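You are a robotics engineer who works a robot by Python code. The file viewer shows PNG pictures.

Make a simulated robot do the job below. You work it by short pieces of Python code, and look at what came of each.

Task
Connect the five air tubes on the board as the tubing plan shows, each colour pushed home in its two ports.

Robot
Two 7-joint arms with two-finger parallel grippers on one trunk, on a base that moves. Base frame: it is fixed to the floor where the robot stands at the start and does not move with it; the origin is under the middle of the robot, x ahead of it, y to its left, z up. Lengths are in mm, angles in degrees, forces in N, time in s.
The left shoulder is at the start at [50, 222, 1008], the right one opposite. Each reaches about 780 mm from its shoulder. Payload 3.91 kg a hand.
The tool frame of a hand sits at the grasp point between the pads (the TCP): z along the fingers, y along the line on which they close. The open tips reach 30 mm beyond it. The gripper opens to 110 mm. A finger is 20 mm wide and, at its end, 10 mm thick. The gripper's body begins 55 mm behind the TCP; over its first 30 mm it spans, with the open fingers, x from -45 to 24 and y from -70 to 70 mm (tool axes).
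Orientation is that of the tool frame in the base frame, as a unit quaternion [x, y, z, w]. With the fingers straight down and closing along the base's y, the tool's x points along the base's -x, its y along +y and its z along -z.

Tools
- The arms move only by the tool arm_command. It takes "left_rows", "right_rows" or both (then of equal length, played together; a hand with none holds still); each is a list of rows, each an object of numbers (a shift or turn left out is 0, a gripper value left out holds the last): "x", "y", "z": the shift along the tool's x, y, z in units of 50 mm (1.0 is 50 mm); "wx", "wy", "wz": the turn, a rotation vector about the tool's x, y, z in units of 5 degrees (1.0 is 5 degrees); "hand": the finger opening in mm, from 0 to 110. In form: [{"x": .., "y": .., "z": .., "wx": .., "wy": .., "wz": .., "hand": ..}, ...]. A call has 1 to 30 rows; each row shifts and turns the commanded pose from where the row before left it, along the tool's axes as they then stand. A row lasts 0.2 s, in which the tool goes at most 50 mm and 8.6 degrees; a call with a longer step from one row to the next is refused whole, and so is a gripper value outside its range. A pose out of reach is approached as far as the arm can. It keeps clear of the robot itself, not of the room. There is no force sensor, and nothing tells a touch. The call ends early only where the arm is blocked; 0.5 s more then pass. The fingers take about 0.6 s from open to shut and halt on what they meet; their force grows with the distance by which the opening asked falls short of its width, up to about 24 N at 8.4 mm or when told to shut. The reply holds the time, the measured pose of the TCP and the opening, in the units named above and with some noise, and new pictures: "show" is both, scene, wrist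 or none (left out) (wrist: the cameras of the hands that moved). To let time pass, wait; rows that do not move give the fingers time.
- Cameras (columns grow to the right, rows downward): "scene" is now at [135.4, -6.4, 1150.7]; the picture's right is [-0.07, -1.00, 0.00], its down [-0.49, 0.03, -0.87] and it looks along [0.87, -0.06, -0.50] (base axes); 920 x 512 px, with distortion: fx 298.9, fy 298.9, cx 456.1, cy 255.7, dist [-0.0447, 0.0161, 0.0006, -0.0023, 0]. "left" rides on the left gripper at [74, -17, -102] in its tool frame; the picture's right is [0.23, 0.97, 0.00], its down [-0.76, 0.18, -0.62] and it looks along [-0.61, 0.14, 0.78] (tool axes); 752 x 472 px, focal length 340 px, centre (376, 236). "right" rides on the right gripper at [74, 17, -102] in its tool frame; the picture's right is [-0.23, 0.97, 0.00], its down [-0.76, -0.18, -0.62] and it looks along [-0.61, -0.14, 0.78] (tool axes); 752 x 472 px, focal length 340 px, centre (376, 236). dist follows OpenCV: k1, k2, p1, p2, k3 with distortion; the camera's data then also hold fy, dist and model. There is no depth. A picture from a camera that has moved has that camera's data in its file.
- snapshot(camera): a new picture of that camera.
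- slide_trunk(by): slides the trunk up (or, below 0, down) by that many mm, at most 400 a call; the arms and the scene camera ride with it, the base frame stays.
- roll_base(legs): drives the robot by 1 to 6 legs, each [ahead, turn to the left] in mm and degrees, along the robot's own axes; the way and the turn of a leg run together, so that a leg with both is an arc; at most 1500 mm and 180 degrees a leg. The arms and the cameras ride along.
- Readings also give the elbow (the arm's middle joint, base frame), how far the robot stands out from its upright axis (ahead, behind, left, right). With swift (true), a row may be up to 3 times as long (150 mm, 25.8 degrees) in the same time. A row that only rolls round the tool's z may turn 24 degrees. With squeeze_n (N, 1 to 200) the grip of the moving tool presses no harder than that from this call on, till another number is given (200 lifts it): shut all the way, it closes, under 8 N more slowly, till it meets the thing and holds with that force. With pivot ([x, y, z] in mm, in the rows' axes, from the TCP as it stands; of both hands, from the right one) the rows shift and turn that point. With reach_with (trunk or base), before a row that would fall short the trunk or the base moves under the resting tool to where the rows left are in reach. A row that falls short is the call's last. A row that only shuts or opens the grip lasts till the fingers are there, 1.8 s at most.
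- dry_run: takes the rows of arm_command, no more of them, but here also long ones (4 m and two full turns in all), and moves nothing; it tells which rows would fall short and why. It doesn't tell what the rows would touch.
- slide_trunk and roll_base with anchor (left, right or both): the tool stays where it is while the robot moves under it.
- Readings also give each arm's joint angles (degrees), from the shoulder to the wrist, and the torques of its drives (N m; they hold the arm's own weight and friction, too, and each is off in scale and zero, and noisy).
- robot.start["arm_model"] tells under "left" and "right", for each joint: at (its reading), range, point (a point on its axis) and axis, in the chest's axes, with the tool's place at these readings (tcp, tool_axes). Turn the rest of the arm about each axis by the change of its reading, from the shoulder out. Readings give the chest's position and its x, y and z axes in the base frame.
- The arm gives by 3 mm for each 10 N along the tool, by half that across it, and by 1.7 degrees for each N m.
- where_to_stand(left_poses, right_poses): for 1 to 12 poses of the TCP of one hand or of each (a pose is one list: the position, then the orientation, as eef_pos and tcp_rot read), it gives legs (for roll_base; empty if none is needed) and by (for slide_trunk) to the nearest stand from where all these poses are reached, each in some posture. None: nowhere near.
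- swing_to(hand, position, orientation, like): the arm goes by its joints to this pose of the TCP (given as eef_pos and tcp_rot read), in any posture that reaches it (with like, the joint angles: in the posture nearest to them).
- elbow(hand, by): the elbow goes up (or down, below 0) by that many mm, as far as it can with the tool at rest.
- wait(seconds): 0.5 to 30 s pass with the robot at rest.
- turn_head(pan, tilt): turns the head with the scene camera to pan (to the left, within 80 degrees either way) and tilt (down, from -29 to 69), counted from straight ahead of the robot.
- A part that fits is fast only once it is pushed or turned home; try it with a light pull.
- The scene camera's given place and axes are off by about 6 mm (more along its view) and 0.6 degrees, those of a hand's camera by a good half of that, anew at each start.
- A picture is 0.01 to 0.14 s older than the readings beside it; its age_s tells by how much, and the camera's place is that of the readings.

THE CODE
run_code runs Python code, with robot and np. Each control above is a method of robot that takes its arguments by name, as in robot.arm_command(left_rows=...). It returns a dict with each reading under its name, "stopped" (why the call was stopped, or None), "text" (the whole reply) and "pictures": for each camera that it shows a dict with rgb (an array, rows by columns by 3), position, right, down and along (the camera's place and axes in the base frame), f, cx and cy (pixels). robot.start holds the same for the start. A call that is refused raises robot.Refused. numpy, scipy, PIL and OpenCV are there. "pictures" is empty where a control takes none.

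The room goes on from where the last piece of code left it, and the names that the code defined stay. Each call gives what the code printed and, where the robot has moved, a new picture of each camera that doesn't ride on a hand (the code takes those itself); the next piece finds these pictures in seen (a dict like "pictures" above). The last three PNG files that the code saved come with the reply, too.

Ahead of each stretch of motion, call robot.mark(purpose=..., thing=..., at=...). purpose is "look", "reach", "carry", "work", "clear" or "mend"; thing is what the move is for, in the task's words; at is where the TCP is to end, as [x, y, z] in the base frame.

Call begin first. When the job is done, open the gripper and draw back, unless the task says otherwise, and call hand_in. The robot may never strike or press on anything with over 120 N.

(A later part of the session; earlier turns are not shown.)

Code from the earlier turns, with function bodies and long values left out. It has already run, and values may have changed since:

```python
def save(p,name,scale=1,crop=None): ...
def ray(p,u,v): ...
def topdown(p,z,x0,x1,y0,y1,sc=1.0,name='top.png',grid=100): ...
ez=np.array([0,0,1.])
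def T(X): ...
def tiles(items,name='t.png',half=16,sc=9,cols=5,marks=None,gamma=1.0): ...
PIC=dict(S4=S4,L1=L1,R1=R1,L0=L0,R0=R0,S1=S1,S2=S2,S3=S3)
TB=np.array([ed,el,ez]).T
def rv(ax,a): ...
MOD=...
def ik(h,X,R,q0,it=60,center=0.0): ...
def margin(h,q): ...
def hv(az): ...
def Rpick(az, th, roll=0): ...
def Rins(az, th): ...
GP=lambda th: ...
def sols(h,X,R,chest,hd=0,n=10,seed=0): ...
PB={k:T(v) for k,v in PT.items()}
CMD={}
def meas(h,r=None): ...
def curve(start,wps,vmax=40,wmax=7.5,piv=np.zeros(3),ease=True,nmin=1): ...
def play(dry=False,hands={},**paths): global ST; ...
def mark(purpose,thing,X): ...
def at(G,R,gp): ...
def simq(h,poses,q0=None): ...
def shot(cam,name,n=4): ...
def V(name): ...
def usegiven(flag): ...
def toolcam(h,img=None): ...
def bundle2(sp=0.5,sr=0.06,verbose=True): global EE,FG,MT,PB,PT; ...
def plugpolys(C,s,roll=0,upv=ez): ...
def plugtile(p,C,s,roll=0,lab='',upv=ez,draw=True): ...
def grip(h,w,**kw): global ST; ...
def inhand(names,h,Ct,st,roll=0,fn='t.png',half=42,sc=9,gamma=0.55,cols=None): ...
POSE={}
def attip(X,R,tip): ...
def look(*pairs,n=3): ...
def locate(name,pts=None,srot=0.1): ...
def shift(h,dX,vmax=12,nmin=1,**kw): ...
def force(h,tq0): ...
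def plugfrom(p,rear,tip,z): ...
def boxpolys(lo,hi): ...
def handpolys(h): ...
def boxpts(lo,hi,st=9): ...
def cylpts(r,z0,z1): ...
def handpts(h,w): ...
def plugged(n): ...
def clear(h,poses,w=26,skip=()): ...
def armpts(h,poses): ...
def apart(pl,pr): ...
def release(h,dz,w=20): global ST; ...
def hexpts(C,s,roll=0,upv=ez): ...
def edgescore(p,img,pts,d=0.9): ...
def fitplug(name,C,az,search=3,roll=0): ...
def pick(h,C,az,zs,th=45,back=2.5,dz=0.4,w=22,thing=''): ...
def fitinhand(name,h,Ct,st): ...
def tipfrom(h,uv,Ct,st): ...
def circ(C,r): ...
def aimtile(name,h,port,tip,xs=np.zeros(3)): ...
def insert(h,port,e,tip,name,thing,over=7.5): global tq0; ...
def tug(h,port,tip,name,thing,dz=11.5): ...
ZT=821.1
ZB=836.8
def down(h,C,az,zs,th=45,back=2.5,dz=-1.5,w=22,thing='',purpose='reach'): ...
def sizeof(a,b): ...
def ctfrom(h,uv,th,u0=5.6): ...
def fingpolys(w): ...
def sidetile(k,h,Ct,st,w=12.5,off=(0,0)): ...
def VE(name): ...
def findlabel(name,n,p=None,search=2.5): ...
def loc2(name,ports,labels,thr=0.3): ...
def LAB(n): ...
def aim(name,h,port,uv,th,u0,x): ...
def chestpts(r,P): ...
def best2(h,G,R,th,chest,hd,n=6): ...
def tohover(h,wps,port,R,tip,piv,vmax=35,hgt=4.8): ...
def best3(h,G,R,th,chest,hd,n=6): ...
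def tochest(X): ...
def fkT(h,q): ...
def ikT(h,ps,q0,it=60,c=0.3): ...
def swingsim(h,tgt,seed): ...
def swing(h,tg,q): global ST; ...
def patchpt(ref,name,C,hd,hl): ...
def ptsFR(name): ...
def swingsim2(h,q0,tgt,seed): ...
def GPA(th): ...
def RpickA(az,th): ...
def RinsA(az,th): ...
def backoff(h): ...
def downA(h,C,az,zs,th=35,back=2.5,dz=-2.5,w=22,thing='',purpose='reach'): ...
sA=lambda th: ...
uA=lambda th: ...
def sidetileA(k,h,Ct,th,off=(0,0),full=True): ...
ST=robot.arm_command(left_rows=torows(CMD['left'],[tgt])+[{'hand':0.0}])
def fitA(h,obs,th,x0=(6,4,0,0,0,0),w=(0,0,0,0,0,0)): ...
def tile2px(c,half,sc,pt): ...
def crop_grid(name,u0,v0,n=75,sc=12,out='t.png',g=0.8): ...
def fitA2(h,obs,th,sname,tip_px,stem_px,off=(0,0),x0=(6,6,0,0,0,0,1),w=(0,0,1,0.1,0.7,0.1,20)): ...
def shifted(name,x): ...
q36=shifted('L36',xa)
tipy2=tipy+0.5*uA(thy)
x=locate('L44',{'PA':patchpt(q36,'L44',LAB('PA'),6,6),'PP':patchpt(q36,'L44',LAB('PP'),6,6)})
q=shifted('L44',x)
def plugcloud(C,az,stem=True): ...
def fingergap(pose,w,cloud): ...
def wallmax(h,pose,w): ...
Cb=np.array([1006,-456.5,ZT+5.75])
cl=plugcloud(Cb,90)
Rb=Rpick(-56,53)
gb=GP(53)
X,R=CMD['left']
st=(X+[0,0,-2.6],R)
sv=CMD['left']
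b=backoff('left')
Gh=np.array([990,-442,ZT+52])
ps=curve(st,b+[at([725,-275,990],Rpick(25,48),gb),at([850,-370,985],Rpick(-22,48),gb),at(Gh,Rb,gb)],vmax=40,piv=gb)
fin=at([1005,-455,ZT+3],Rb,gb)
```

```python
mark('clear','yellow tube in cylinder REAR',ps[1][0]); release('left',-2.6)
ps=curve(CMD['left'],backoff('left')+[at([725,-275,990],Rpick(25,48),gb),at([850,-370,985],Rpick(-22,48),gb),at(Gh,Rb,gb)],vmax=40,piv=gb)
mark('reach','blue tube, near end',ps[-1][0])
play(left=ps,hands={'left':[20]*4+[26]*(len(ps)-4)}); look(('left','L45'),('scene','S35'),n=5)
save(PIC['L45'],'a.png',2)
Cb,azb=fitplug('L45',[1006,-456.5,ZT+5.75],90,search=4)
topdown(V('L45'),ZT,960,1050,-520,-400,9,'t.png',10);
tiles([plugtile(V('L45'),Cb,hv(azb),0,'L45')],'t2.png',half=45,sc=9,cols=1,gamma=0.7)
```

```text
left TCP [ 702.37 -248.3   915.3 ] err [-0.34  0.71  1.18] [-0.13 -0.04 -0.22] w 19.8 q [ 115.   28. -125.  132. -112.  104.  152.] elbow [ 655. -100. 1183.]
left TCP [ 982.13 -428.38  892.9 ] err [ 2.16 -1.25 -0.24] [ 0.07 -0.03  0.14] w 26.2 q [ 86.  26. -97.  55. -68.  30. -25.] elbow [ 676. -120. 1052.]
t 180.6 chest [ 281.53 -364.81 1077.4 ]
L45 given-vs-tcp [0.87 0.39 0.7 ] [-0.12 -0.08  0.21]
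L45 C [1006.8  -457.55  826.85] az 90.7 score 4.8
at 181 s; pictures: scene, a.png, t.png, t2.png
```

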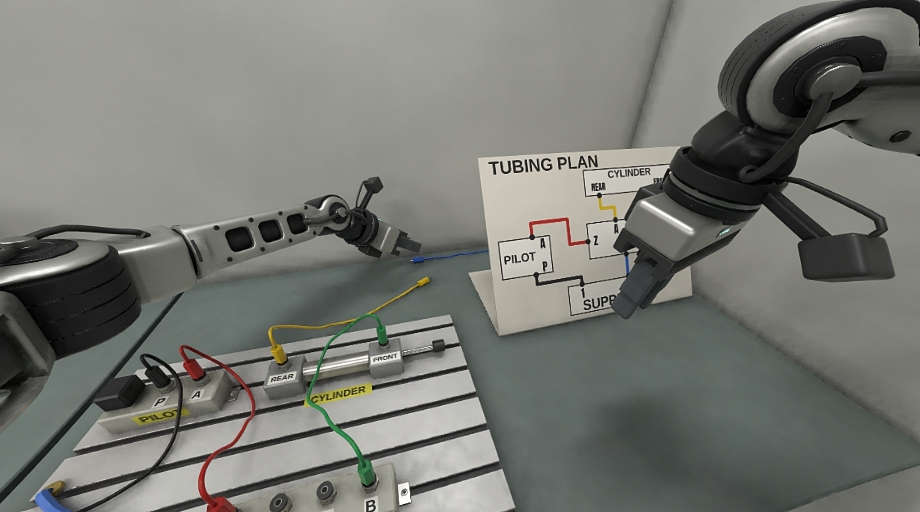

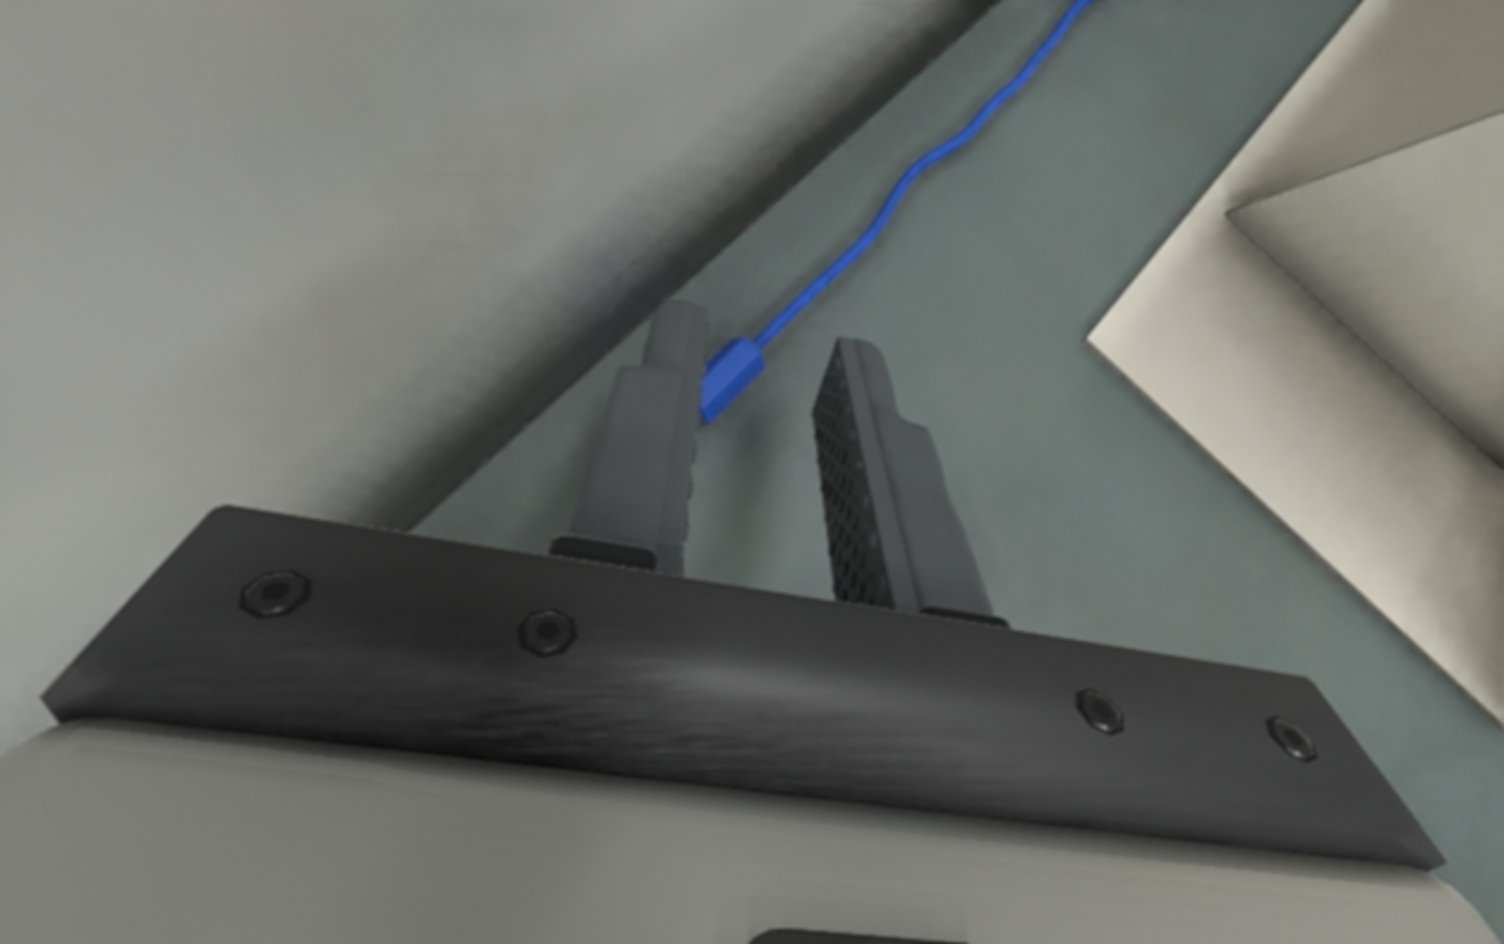

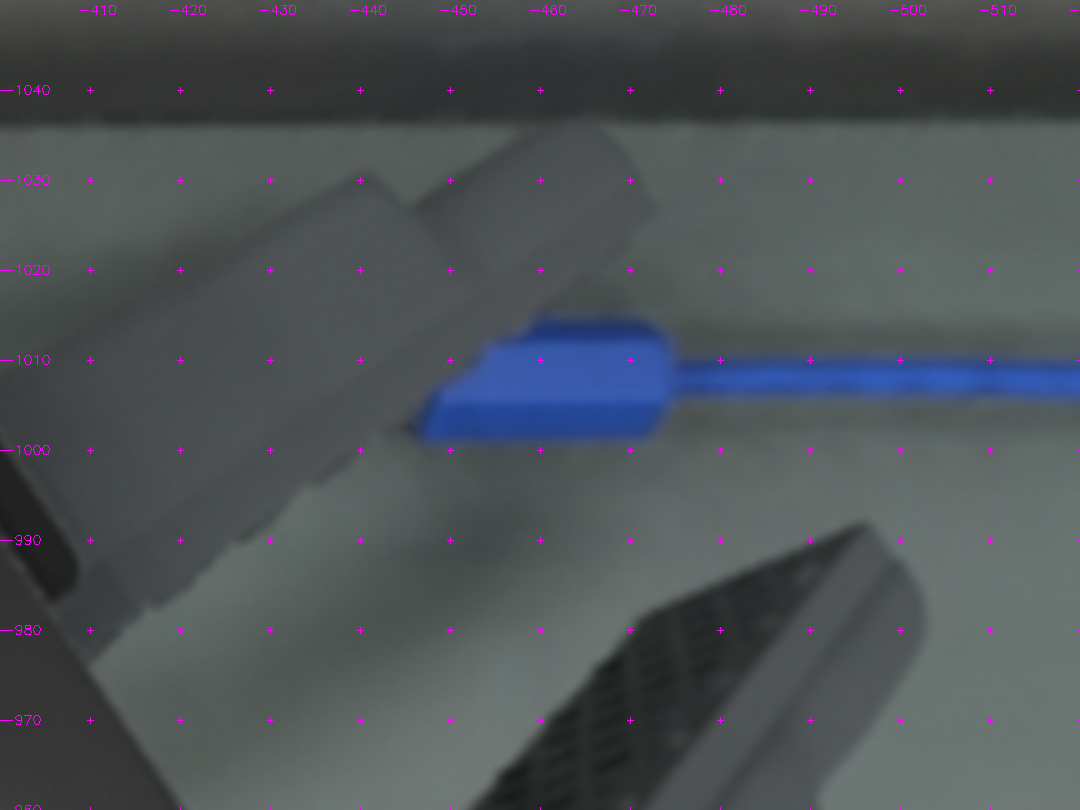

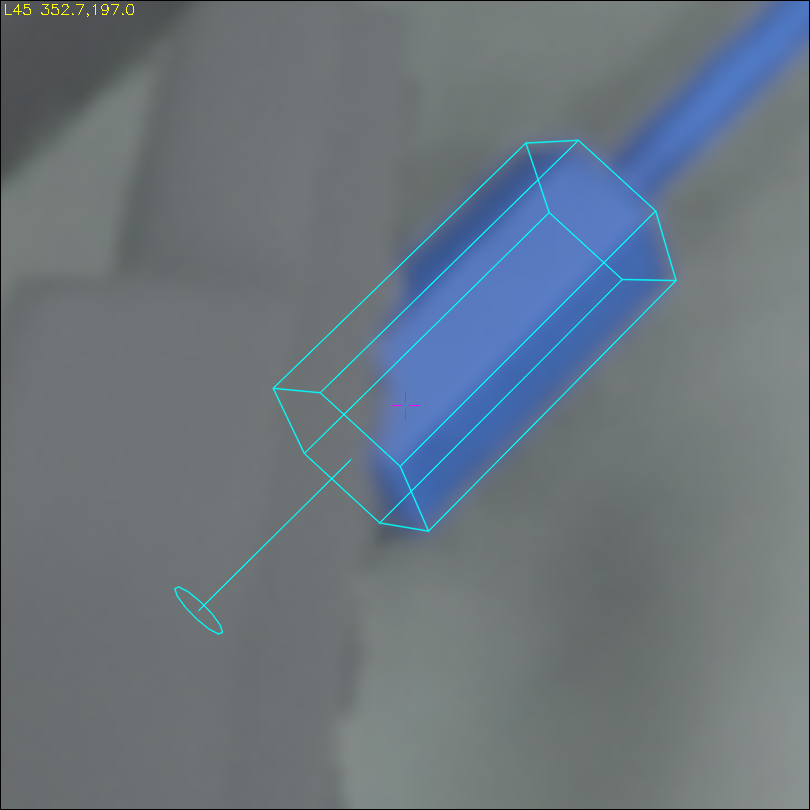

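```python
err=meas('left')[0]-CMD['left'][0]; err[2]=0
az=-56; th=53; G=Cb-1.0*hv(az)-0.3*hv(az+90); G[2]=ZT+6-3.3
po=at(G,Rb,gb); print(fingergap(at(G+[0,0,2.3],Rb,gb),26,plugcloud(Cb,azb)),wallmax('left',po,26))
tgt=(po[0]-err,Rb); t0=np.array(ST['left_joint torques'])
ps=curve(CMD['left'],[(tgt[0]+[-0.5,0.5,17],Rb),tgt],vmax=18,piv=gb); mark('reach','blue tube, near end',tgt[0])
print(np.array([X+R@gb for X,R in ps]).round(1))
play(left=ps); X,R=meas('left'); print('corner',((X+R@[-10,0,30])[2]-ZT).round(2),'F',force('left',t0))
look(('left','L46')); save(PIC['L46'],'a.png',5,crop=(270,100,490,290))
```

```text
[2.1 0.6] (np.float64(1027.6), np.float64(1031.8), np.float64(28.9))
[[ 993.3 -445.2  868.5]
 [ 998.9 -450.8  858.2]
 [1003.1 -454.9  843.2]
 [1003.7 -455.6  830.3]
 [1003.8 -455.6  823.8]]
left TCP [ 994.35 -441.93  846.2 ] err [ 0.55 -1.17  2.36] [-0.03 -0.29  0.19] w 26.1 q [ 78.  18. -91.  42. -65.  30. -37.] elbow [ 675. -159. 1019.]
t 181.8 chest [ 280.24 -365.53 1078.1 ]
corner -0.88 F [-0.19 -1.6  -6.84]
L46 given-vs-tcp [0.77 0.74 1.9 ] [ 0.04  0.12 -0.08]
at 182 s; pictures: scene, a.png
```

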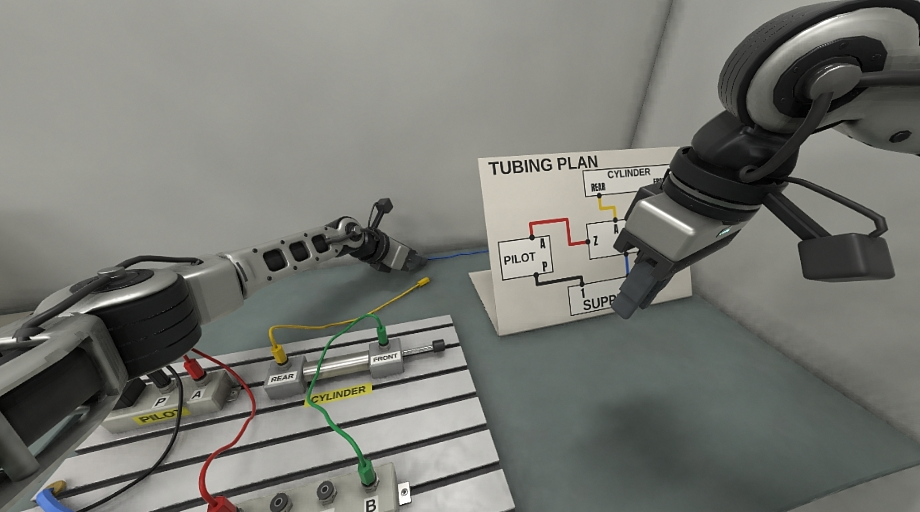

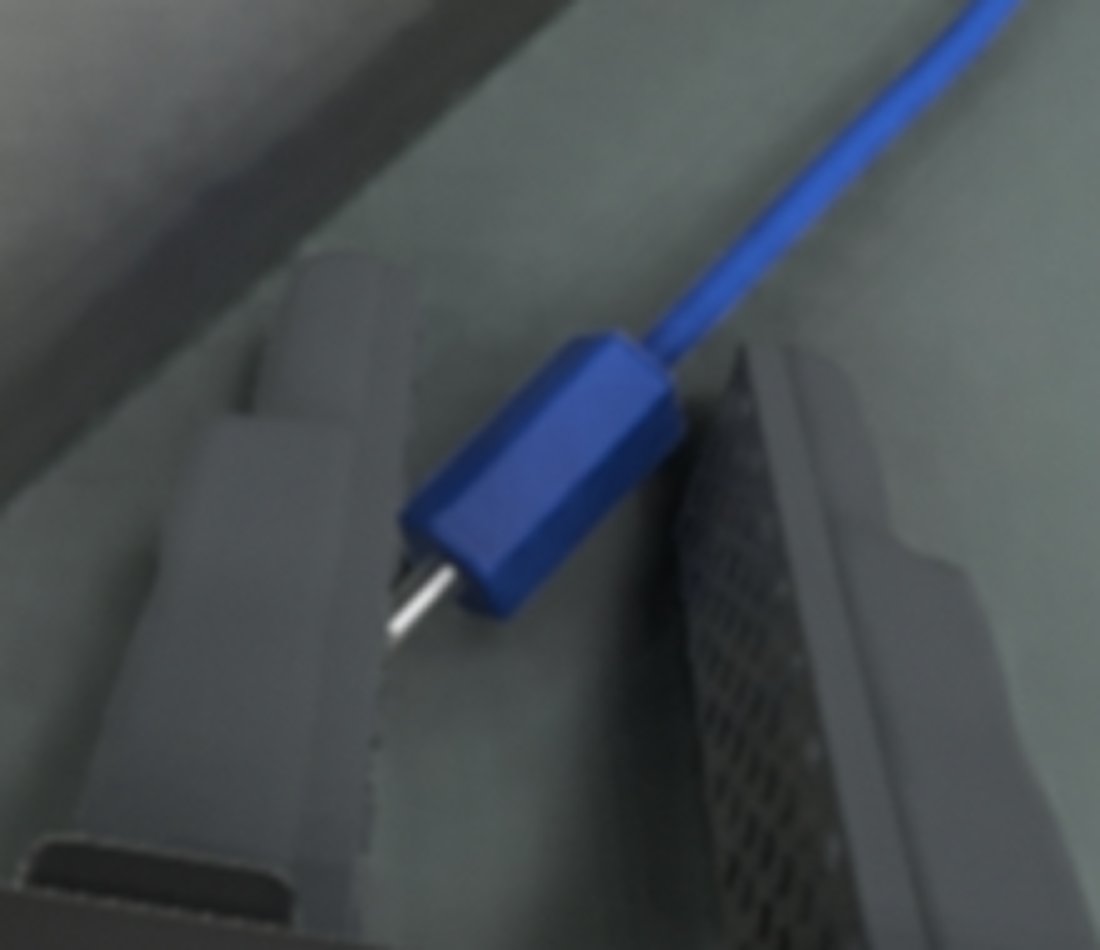

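```python
grip('left',0); look(('left','L47')); save(PIC['L47'],'a.png',5,crop=(270,100,490,290))
q=shifted('L44',np.array([-0.47,0.93,0.03,0,0,0]))
topdown(V('S35'),ZB,440,820,-860,-300,2.2,'t.png',50);
```

```text
left TCP [ 993.51 -443.41  846.5 ] err [-0.28 -2.65  2.66] [-0.51 -0.19 -0.01] w 11.8 q [ 78.  18. -91.  42. -64.  30. -37.] elbow [ 676. -157. 1016.]
L47 given-vs-tcp [ 0.04 -0.72 -0.44] [ 0.04 -0.01 -0.04]
at 183 s; pictures: scene, a.png, t.png
```

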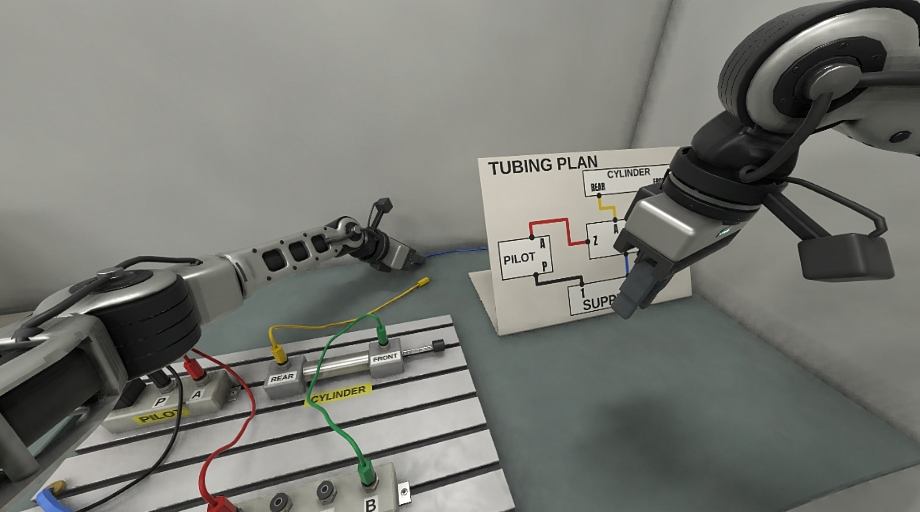

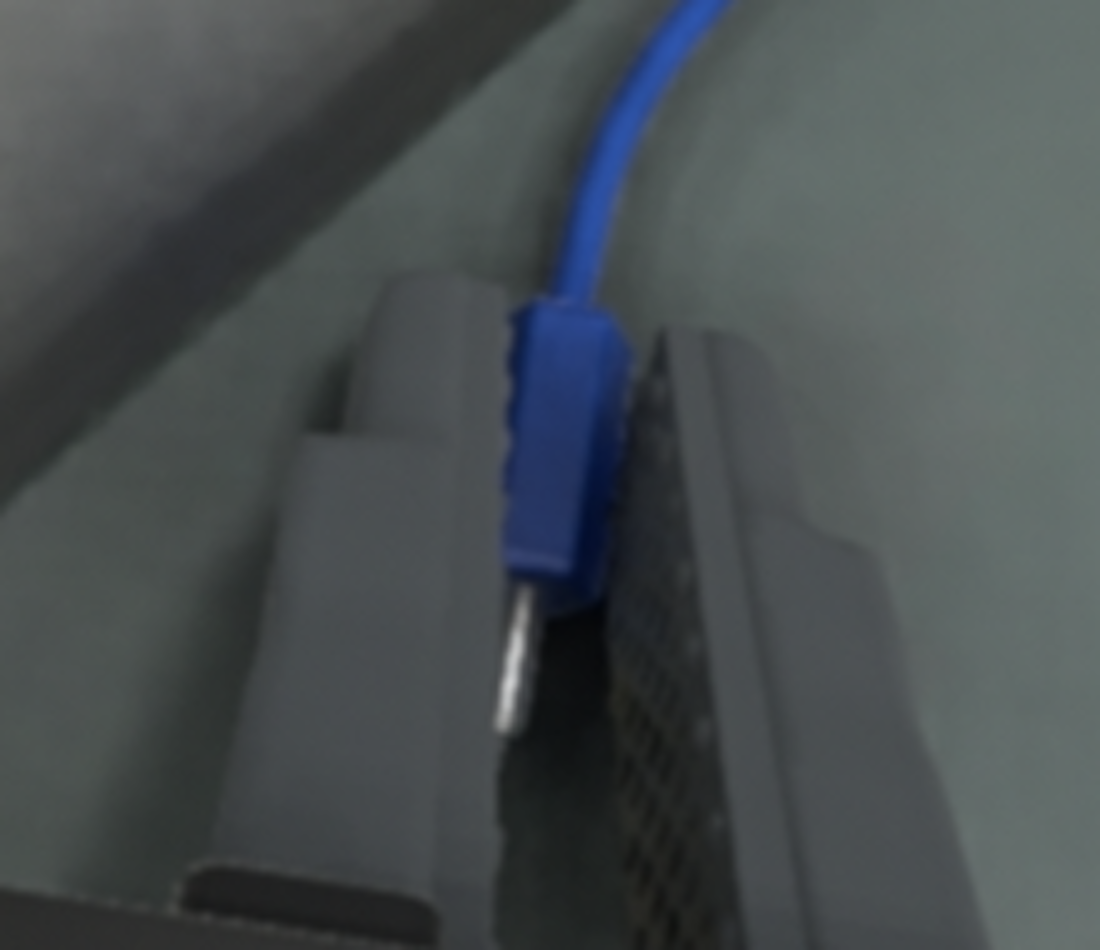

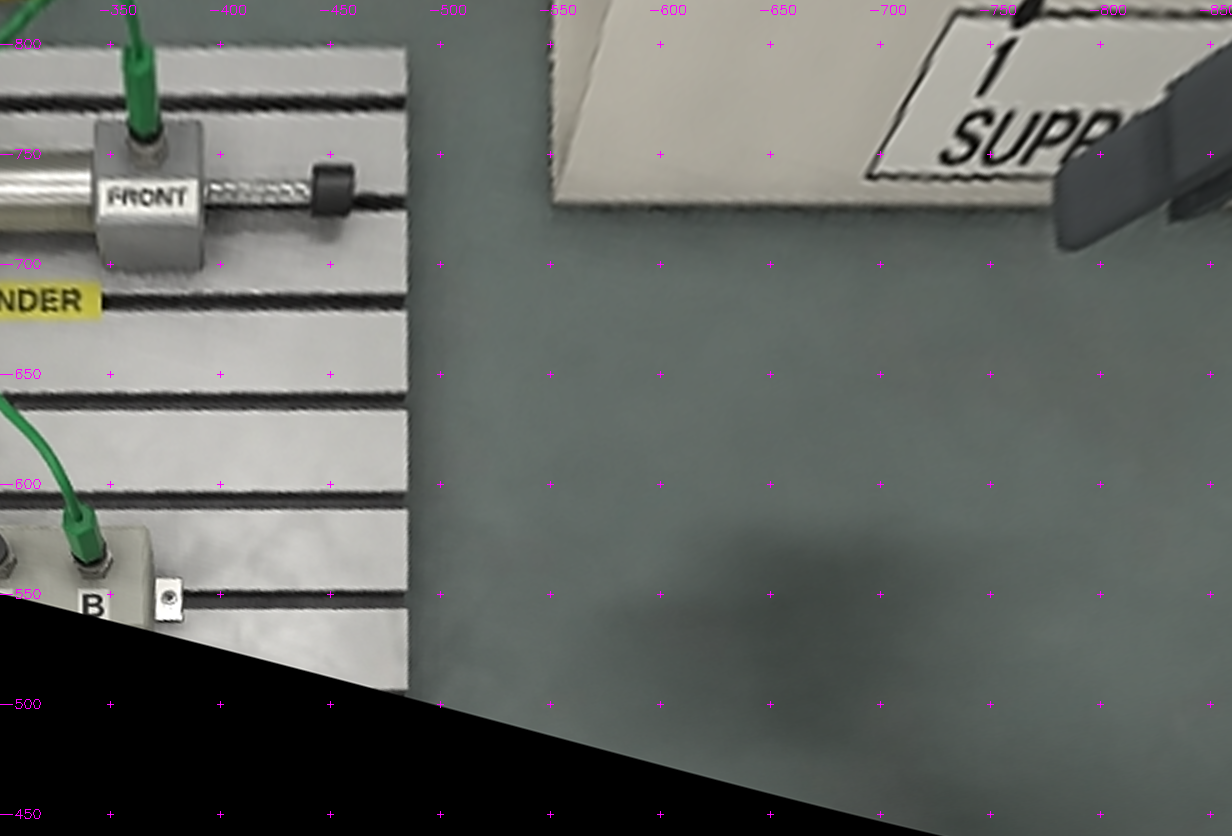

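```python
X0,R0=CMD['left']; G0=X0+R0@gb
pl=curve(CMD['left'],[at(G0+[-5,4,20],R0,gb),at([985,-438,930],R0,gb),at([968,-428,1080],Rpick(-56,58),gb),at([945,-420,1225],Rpick(-56,64),gb)],vmax=32,piv=gb)
print(len(pl)); print(simq('left',pl)[::2]); clear('left',pl,13)
qe=simq('left',pl)[-1][:7]
wp=[at([800,-435,1228],Rpick(-62,64),gb),at([700,-520,1215],Rpick(-75,62),gb),at([670,-640,1175],Rpick(-82,60),gb)]
pc=curve(pl[-1],wp,vmax=35,piv=gb); s=simq('left',pc,qe); print(len(pc)); print(s[::2]); clear('left',pc,13); apart(pc,[CMD['right']])
wp=[at([660,-625,1100],Rpick(-85,58),gb),at([640,-540,960],Rpick(-92,55),gb),at([620,-450,870],Rpick(-98,53),gb),at([615,-420,ZB+6],Rpick(-100,53),gb)]
pd=curve(pc[-1],wp,vmax=30,piv=gb); s=simq('left',pd,s[-1][:7]); print(len(pd)); print(s[::2]); clear('left',pd,13); apart(pd,[CMD['right']])
```

```text
15
[[  79   20  -92   45  -67   30  -34   43    0    0  675 -148 1025]
 [  86   26  -94   56  -72   32  -23   49    0    0  676 -120 1056]
 [  91   29  -92   62  -75   37  -16   52    0    0  674 -101 1084]
 [  96   32  -89   65  -76   41  -13   55    0    0  670  -90 1106]
 [ 100   33  -86   66  -76   45  -11   56    0    0  666  -84 1126]
 [ 105   33  -83   65  -76   49  -10   56    0    0  661  -83 1147]
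 [ 109   32  -80   63  -75   53   -9   55    0    0  656  -86 1168]
 [ 112   30  -78   60  -74   56   -9   53    0    0  652  -91 1182]]
left clear {'body': [(13.6, 'wall', 0), (40.2, 'table', 0), (109.6, 'card10', 0)], 'fing': [(7.9, 'table', 0), (14.8, 'wall', 0), (108.2, 'card0', 0)]}
14
[[ 112   32  -78   64  -75   56   -7   55    0    0  650  -82 1181]
 [ 114   39  -78   81  -78   55    4   56    0    0  638  -49 1182]
 [ 116   43  -77   94  -79   55   13   50    0    0  627  -30 1185]
 [ 117   41  -75  101  -78   55   17   43    0    0  629  -37 1190]
 [ 116   34  -74  101  -79   54   19   43    0    0  640  -72 1197]
 [ 115   24  -75   97  -81   52   20   47    0    0  650 -122 1202]
 [ 114   15  -77   91  -83   49   19   38    0    0  654 -171 1200]]
left clear {'body': [(89.2, 'wall', 0), (193.1, 'card11', 13), (197.6, 'card10', 13)], 'fing': [(85.0, 'wall', 0), (183.6, 'card11', 2), (199.9, 'card10', 2)]}
apart [339 322 299 277 251 221 187 154 121  91  63  42  31  27]
16
[[ 112   13  -78   90  -84   48   18   36    0    0  657 -180 1193]
 [ 108   16  -81   97  -88   44   19   39    0    0  665 -167 1171]
 [ 103   21  -84  105  -92   41   19   39    0    0  672 -145 1145]
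 [  98   27  -87  112  -95   39   17   32    0    0  674 -116 1116]
 [  92   33  -89  118  -97   37   12   26    0    0  669  -83 1087]
 [  86   40  -91  123  -97   35    4   21    0    0  657  -47 1062]
 [  80   48  -92  126  -94   34   -8   18    0    0  635   -9 1040]
 [  73   56  -92  127  -88   32  -24   17    0    0  610   23 1024]]
left clear {'body': [(9.1, 'plugB', 15), (9.8, 'B', 15), (11.3, 'valve', 15)], 'fing': [(-0.3, 'board', 15), (15.5, 'table', 15), (37.5, 'valve', 15)]}
apart [ 25  16   9   6  18  29  27  38  57  83 110 138 167 192 211 220]
at 183 s; pictures: none, as the robot has not moved
```

```python
print(np.round(ST['right_joint angles']),MOD['right']['rng'].T)
Rc0=TB.T@np.array(ST['chest axes']).T; chF=T(ST['chest position']); chB=chF-150*Rc0[:,0]; print(chF,chB)
def simq2(h,poses,q0,ch):
    q=np.array(q0,float); out=[]
    for X,R in poses:
        q,ep,er,P=ik(h,Rc0.T@(X-ch),Rc0.T@R,q,25,0.1); out.append(np.r_[q,margin(h,q).min(),ep,er,Rc0@P[3]+ch])
    return np.array(out).round().astype(int)
def yawpath(G0,a0,t0,G1,a1,t1,g,n=10,zmid=100):
    return [at(np.array(G0)*(1-u)+np.array(G1)*u+[0,0,zmid*np.sin(np.pi*u)],Rpick(a0+(a1-a0)*u,t0+(t1-t0)*u),g) for u in np.linspace(0,1,n+1)[1:]]
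g0=np.array([0,0,25.]); qR=np.array(ST['right_joint angles'])
Gp=CMD['right'][0]+CMD['right'][1]@g0; H=[620,-530,827]; Pp=PB['P']+[0,0,10]; T2=[630,-560,827]; S2=PB['S2']+[0,0,10]
seqs={'A-A,B-B':[(Gp,195,-10),(H,270,-42),(Pp,375,48),(T2,280,45),(S2,205,-45)],
      'A-A,A-A':[(Gp,195,-10),(H,270,-42),(Pp,375,48),(T2,460,-42),(S2,385,48)],
      'B-B,B-B':[(Gp,195,-10),(H,90,45),(Pp,195,-45),(T2,280,45),(S2,205,-45)]}
for k,sq in seqs.items():
    q=qR; print(k)
    for a,b in zip(sq,sq[1:]):
        s=simq2('right',yawpath(*a,*b,g0),q,chB); q=s[-1][:7]; print('  ',s[-1],'min margin',s[:,7].min(),'max err',s[:,8:10].max(0))
```

```text
[ 117.   57.  -93.  122.  -73.   91. -143.] [[ -66.  -23. -147.    2. -164. -115. -172.]
 [ 170.  147.  147.  144.  164.  115.  172.]]
[ 279.91 -365.67 1078.  ] [ 134.29 -329.64 1077.85]
A-A,B-B
   [ 103   18 -147   64 -164  -57 -118    0   22   10  384 -706 1124] min margin 0 max err [45 35]
   [ 159  -23 -136  122 -164   21 -172    0   59   13  267 -458 1323] min margin 0 max err [116  20]
   [ 117  -13 -147  105 -100   69 -172    0   89   22  405 -545 1193] min margin 0 max err [90 23]
   [  92  -23  -99   83 -129   70  -96    0   59    7  420 -491 1084] min margin 0 max err [111  48]
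A-A,A-A
   [ 103   18 -147   64 -164  -57 -118    0   22   10  384 -706 1124] min margin 0 max err [45 35]
   [ 159  -23 -136  122 -164   21 -172    0   59   13  267 -458 1323] min margin 0 max err [116  20]
   [ 127  -23 -147   57 -164 -115 -172    0  316   90  378 -489 1228] min margin 0 max err [316  90]
   [ 142  -23 -131  106 -164   16 -172    0  116   30  330 -473 1282] min margin 0 max err [265  81]
B-B,B-B
   [  83   32  -98   65  -44   67  -85   48    0    0  349 -757 1043] min margin 9 max err [0 0]
   [ 108   -7 -109  109 -128   67  -77   16    0    0  415 -570 1163] min margin 16 max err [0 0]
   [ 117  -13 -147  105 -100   69 -172    0   89   22  405 -546 1192] min margin 0 max err [130  48]
   [  92  -23  -99   83 -129   70  -96    0   59    7  420 -491 1084] min margin 0 max err [111  48]
at 183 s; pictures: none, as the robot has not moved
```

```python
def show(h,G,R,ch,hd,g=g0,n=8):
    s=sols(h,np.array(G)-R@g,R,np.array(ch,float),hd,n); s=[o for o in s if o[2][2]>960]
    return [(o[0].round().astype(int).tolist(),int(o[1])) for o in s[:3]]
for az in (20,35,50,65):
    print('right S2 B',az,show('right',S2,Rins(az,45),chB,-14))
for az in (20,35,50,65):
    print('left S2 B',az,show('left',S2,Rins(az,45),chB,-14))
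print('right T2 A',show('right',T2,RpickA(-80,42),chB,-14)); print('right T2 B',show('right',T2,Rpick(-80,45),chB,-14))
print('left T2 B',show('left',T2,Rpick(-80,45),chB,-14))
```

```text
right S2 B 20 []
right S2 B 35 []
right S2 B 50 [([92, -21, -98, 81, -121, 49, -127], 1)]
right S2 B 65 [([95, -18, -101, 78, -102, 37, -153], 4)]
left S2 B 20 []
left S2 B 35 []
left S2 B 50 [([112, 54, -123, 140, 63, -109, 146], 4)]
left S2 B 65 [([116, 47, -127, 131, 76, -108, 158], 7)]
right T2 A [([95, 0, -117, 69, -105, 96, -44], 18)]
right T2 B [([94, -1, -117, 69, -108, 99, 136], 16)]
left T2 B [([104, 6, -132, 80, 136, -11, 156], 15)]
at 183 s; pictures: none, as the robot has not moved
```

```python
hF=np.degrees(np.arctan2(Rc0[1,0],Rc0[0,0])); print(hF)
def stand(a,phi):
    u=np.linspace(0,1,201); hh=np.radians(hF+phi*(u[1:]+u[:-1])/2); return chF+np.array([np.cos(hh).mean()*a,np.sin(hh).mean()*a,0]),hF+phi
def ikst(h,G,R,ch,hd,q0,g=g0):
    Rc=rv(ez,np.radians(hd)); X=np.array(G)-R@g; q,ep,er,P=ik(h,Rc.T@(X-ch),Rc.T@R,q0,60,0.5); return q,(margin(h,q).min() if ep<1 and er<.5 else -ep),Rc@P[3]+ch
tasks={'L A15':('left',PB['A']+[0,0,10],Rins(15,45),[100,30,-115,120,-130,60,-70]),
       'L A30':('left',PB['A']+[0,0,10],Rins(30,45),[100,30,-115,120,-130,60,-70]),
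       'R H':('right',H,Rpick(90,45),[83,32,-98,65,-44,67,-85]),
       'R P20':('right',Pp,Rins(20,45),[108,-7,-109,109,-128,67,-77]),
       'R T2':('right',T2,RpickA(-80,42),[95,0,-117,69,-105,96,-44]),
       'R S30':('right',S2,RinsA(30,42),[92,-21,-98,81,-121,49,60]),
       'R S45':('right',S2,RinsA(45,42),[92,-21,-98,81,-121,49,60]),
       'L T2':('left',T2,Rpick(-75,45),[90,20,-110,80,-60,30,-20]),
       'L S45':('left',S2,Rins(45,45),[112,54,-123,135,-110,100,-30])}
print('        ',list(tasks))
for a in (-150,-200,-250):
    for phi in (0,12,24,34):
        ch,hd=stand(a,phi); print(a,phi,ch.round(),[int(ikst(h,G,R,ch,hd,q0)[1]) for h,G,R,q0 in tasks.values()])
```

```text
-13.899076282716802
         ['L A15', 'L A30', 'R H', 'R P20', 'R T2', 'R S30', 'R S45', 'L T2', 'L S45']
-150 0 [ 134. -330. 1078.] [13, 21, 42, 19, 18, -38, 1, 38, 1]
-150 12 [ 132. -345. 1078.] [20, 24, 49, 27, 17, 3, 10, 24, 11]
-150 24 [ 131. -361. 1078.] [24, 17, 49, 21, 15, 12, 20, 8, 20]
-150 34 [ 132. -374. 1078.] [19, 11, 40, 15, 12, 19, 28, -19, 27]
-200 0 [  86. -318. 1078.] [22, 22, 34, 22, 18, -26, 2, 33, 12]
-200 12 [  82. -338. 1078.] [29, 25, 43, 30, 18, 5, 12, 16, 19]
-200 24 [  81. -359. 1078.] [26, 18, 50, 28, 16, 14, 22, -6, 25]
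-200 34 [  83. -376. 1078.] [19, 12, 53, 22, 13, 22, 30, -49, 30]
-250 0 [  37. -306. 1078.] [26, 22, -24, 23, -3, -27, 2, 24, 15]
-250 12 [  33. -331. 1078.] [32, 26, 35, 32, 20, 6, 12, -5, 22]
-250 24 [  32. -357. 1078.] [25, 17, 44, 32, 17, 15, 22, -38, 28]
-250 34 [  34. -379. 1078.] [18, 10, 51, 30, 15, 24, 32, -75, 33]
at 183 s; pictures: none, as the robot has not moved
```

```python
pr=curve(CMD['right'],[(np.array([455,-715,1005.]),Rins(0,82))],vmax=14)
print(simq('right',pr)[[0,-1]]); clear('right',pr,20)
mark('carry','blue tube, out from behind the card',pl[-1][0])
play(left=pl,right=pr); look(('left','L48'),('scene','S36'),n=3)
save(PIC['L48'],'a.png',1.5); save(PIC['S36'],'b.png',3,crop=(250,0,650,350))
```

```text
[[ 117   58  -93  123  -73   91 -143   21    0    0  369 -865 1158]
 [ 118   90  -85  142  -69  103 -138    2    0    0  221 -887 1089]]
right clear {'body': [(221.2, 'card6', 0), (222.2, 'card5', 0), (223.0, 'card7', 0)], 'fing': [(152.6, 'table', 12), (186.6, 'card3', 0), (187.2, 'card2', 0)]}
left TCP [ 932.45 -403.02 1242.4 ] err [-0.56 -0.79  1.15] [-0.17 -0.02 -0.03] w 11.8 q [117.  31. -89.  60. -65.  52. -11.] elbow [ 646.  -85. 1200.]
right TCP [ 454.48 -714.22 1005.7 ] err [-0.52  0.78  0.7 ] [ 0.11 -0.16  0.04] w 20.1 q [ 121.   90.  -87.  142.  -68.  104. -138.] elbow [ 222. -885. 1088.]
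t 186.1 chest [ 281.15 -365.4  1077.3 ]
L48 given-vs-tcp [1.53 0.28 1.65] [ 0.03 -0.01  0.04]
at 187 s; pictures: scene, a.png, b.png
```

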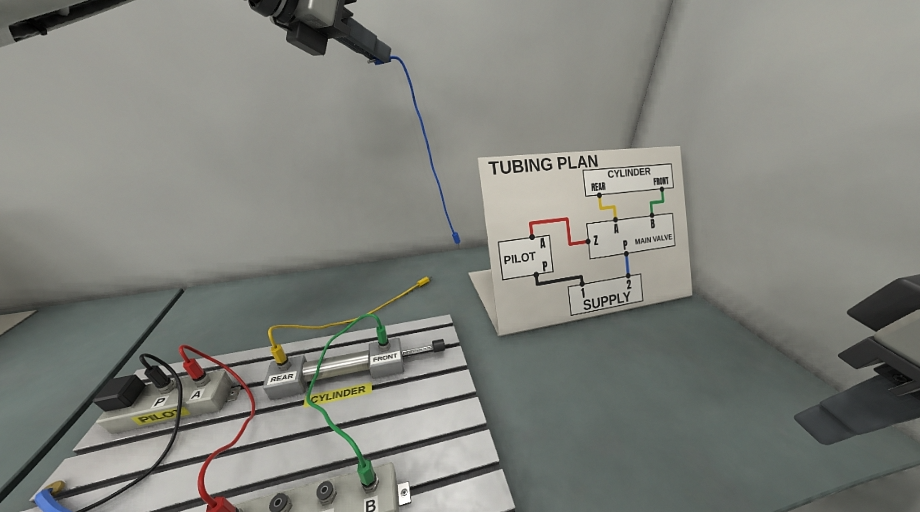

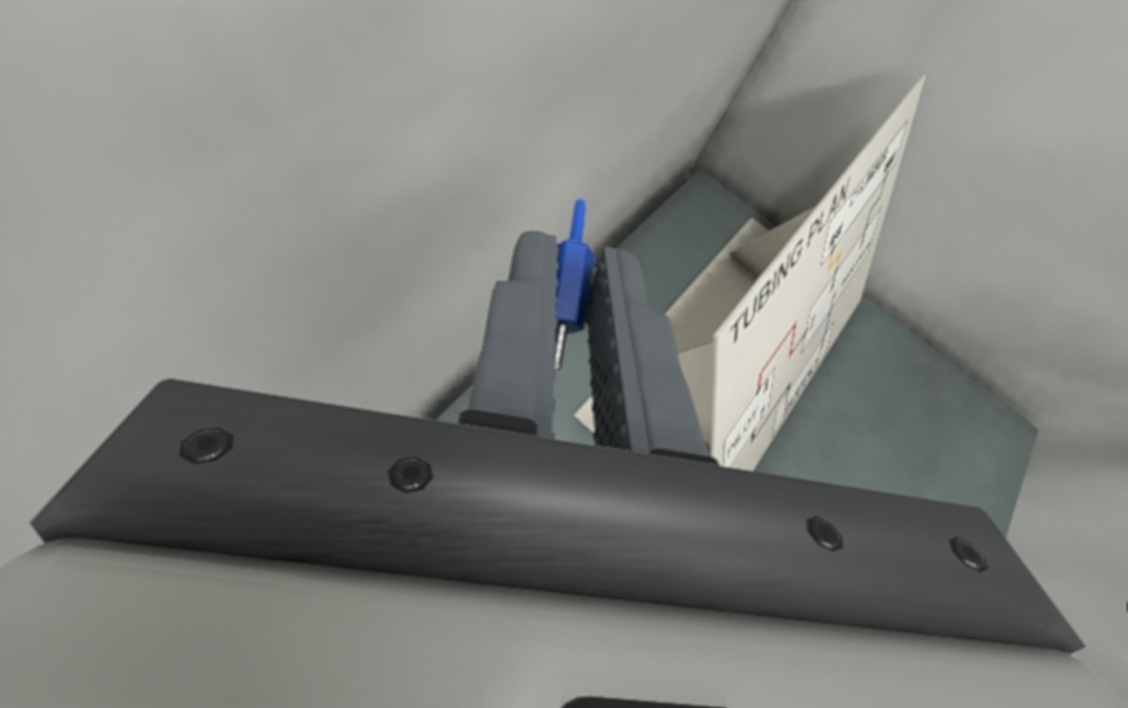

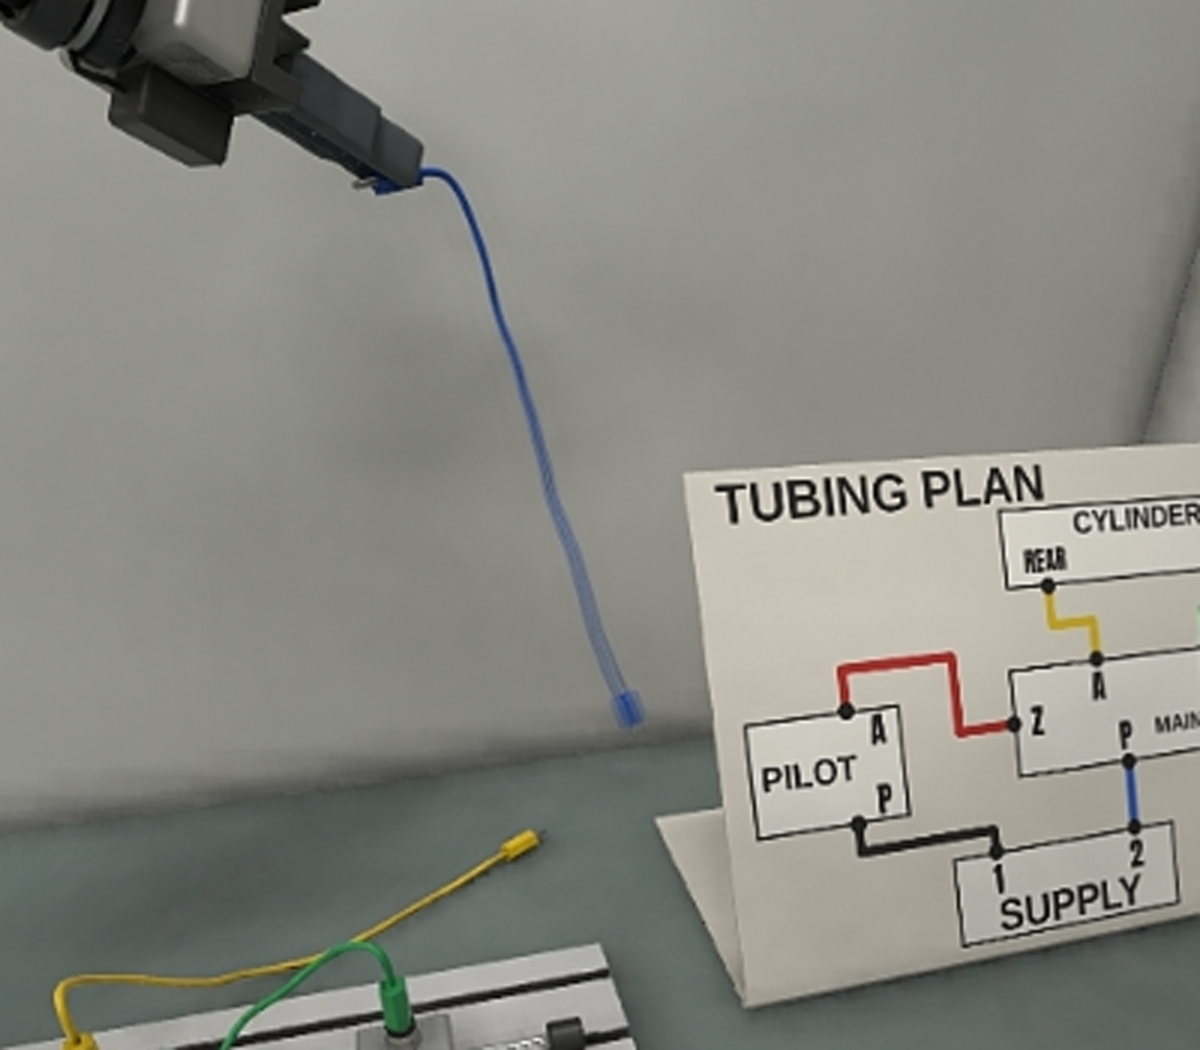

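```python
def bluetip(p):
    im=p['rgb'].astype(int); m=(im[...,2]-im[...,0]>45)&(im[...,2]-im[...,1]>30); m[:,490:]=0; m[300:]=0
    v,u=np.nonzero(m); k=v>v.max()-10; return u[k].mean(),v[k].mean()
def ond(p,u,v,d):
    o,r=ray(p,u,v); return o+r*(d-o[0])/r[0]
for i in range(10):
    look(('scene','tmp'),n=1); print(ond(V('tmp'),*bluetip(PIC['tmp']),962).round(),end=' ')
ST=robot.wait(seconds=1.5); print(ST['t'])
for i in range(8):
    look(('scene','tmp'),n=1); print(ond(V('tmp'),*bluetip(PIC['tmp']),962).round(),end=' ')
```

```text
[ 962. -485.  881.] [ 962. -483.  881.] [ 962. -481.  881.] [ 962. -480.  881.] [ 962. -478.  881.] [ 962. -477.  880.] [ 962. -476.  880.] [ 962. -475.  880.] [ 962. -474.  880.] [ 962. -473.  880.] 192.1
[ 962. -465.  878.] [ 962. -465.  877.] [ 962. -465.  878.] [ 962. -465.  877.] [ 962. -465.  877.] [ 962. -465.  878.] [ 962. -465.  878.] [ 962. -465.  877.]
at 192 s; pictures: scene
```

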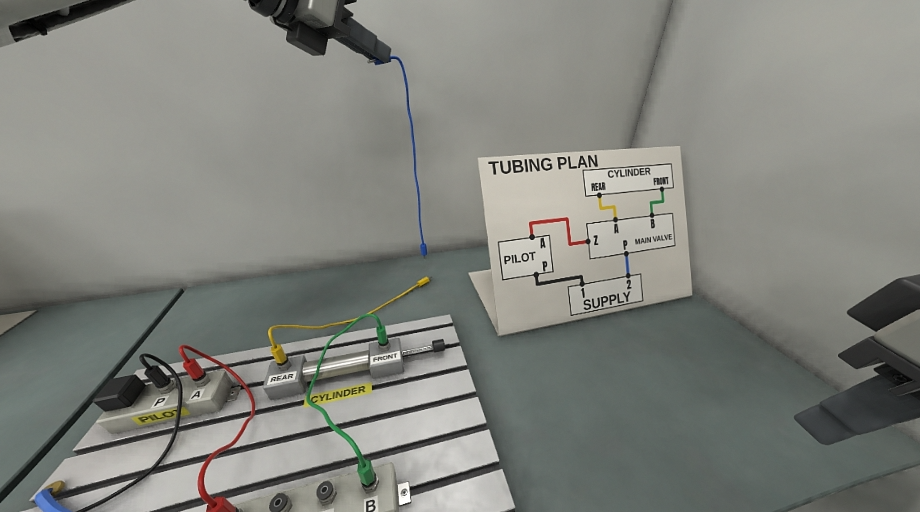

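```python
wp=[at([800,-455,1245],Rpick(-62,64),gb),at([690,-520,1242],Rpick(-72,62),gb),at([645,-680,1228],Rpick(-80,60),gb),at([645,-780,1190],Rpick(-85,58),gb)]
pc=curve(CMD['left'],wp,vmax=32,piv=gb); s=simq('left',pc); print(len(pc)); print(s[::3]); clear('left',pc,13); apart(pc,[CMD['right']])
wp=[at([642,-745,1120],Rpick(-86,56),gb),at([632,-645,975],Rpick(-90,54),gb),at([622,-565,865],Rpick(-94,52),gb),at([620,-548,ZT+6],Rpick(-95,52),gb)]
pd=curve(pc[-1],wp,vmax=28,piv=gb); s=simq('left',pd,s[-1][:7]); print(len(pd)); print(s[::3]);print(s[-1]); clear('left',pd,13); apart(pd,[CMD['right']])
```

```text
19
[[ 118   32  -88   64  -67   52   -9   52    0    0  642  -79 1200]
 [ 122   38  -86   83  -73   52    7   48    0    0  625  -49 1209]
 [ 124   38  -82   96  -75   53   18   46    0    0  620  -47 1218]
 [ 124   29  -78   98  -76   53   24   46    0    0  628  -90 1232]
 [ 123   13  -77   88  -79   52   24   36    0    0  632 -173 1241]
 [ 120   -5  -77   67  -78   51   14   18    0    0  617 -266 1230]
 [ 118  -19  -79   47  -71   51    1    4    0    0  589 -332 1211]]
left clear {'body': [(88.5, 'wall', 0), (220.1, 'card11', 18), (224.6, 'card10', 18)], 'fing': [(84.2, 'wall', 0), (184.6, 'card11', 0), (201.2, 'card10', 0)]}
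apart [482 464 440 414 388 362 335 303 270 240 213 190 169 152 136 123 114 110 109]
17
[[ 118  -17  -81   51  -71   49    2    6    0    0  595 -324 1210]
 [ 114   -6  -88   72  -77   41   12   17    0    0  631 -277 1196]
 [ 109    4  -93   90  -88   35   20   27    0    0  657 -231 1171]
 [ 102   13  -97  102  -99   31   24   36    0    0  675 -187 1134]
 [  92   22  -99  111 -108   30   22   33    0    0  680 -141 1085]
 [  80   29 -100  114 -115   29   14   30    0    0  671 -104 1028]]
[  77   29  -99  114 -116   29   12   30    0    0  668  -99 1016]
left clear {'body': [(18.0, 'board', 16), (24.2, 'rod', 16), (33.8, 'table', 16)], 'fing': [(-0.2, 'table', 16), (23.6, 'board', 16), (64.6, 'rod', 16)]}
apart [108 107 107 101 100 100 103 108 114 122 136 149 163 180 199 216 224]
at 192 s; pictures: none, as the robot has not moved
```

```python
wp=[at([800,-455,1245],Rpick(-62,64),gb),at([690,-520,1242],Rpick(-72,62),gb),at([645,-675,1228],Rpick(-80,60),gb),at([645,-765,1186],Rpick(-85,58),gb)]
pc=curve(CMD['left'],wp,vmax=32,piv=gb)
wp=[at([642,-735,1120],Rpick(-86,56),gb),at([632,-640,975],Rpick(-90,53),gb),at([622,-562,865],Rpick(-94,50),gb),at([620,-545,ZT+5.5],Rpick(-95,49),gb)]
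pd=curve(pc[-1],wp,vmax=28,piv=gb)
mark('carry','blue tube, laid out in front of the card',pd[-1][0])
t0=np.array(ST['left_joint torques'])
play(left=pc[:-1]+pd); X,R=meas('left'); print('corner',((X+R@[-10,0,30])[2]-ZT).round(2))
look(('left','L49'),('scene','S37'),n=3); save(PIC['L49'],'a.png',1.5); topdown(V('S37'),ZT+4,440,820,-900,-400,2.2,'t.png',50);
```

```text
left TCP [ 623.41 -529.75  849.3 ] err [ 1.97 -1.19  1.46] [-0.5  -0.15  0.05] w 11.8 q [  97.   23. -120.  114. -123.   16.   33.] elbow [ 679. -133. 1104.]
t 199.9 chest [ 279.59 -364.88 1079.3 ]
corner 1.11
L49 given-vs-tcp [0.39 0.8  1.19] [0.13 0.03 0.06]
at 200 s; pictures: scene, a.png, t.png
```

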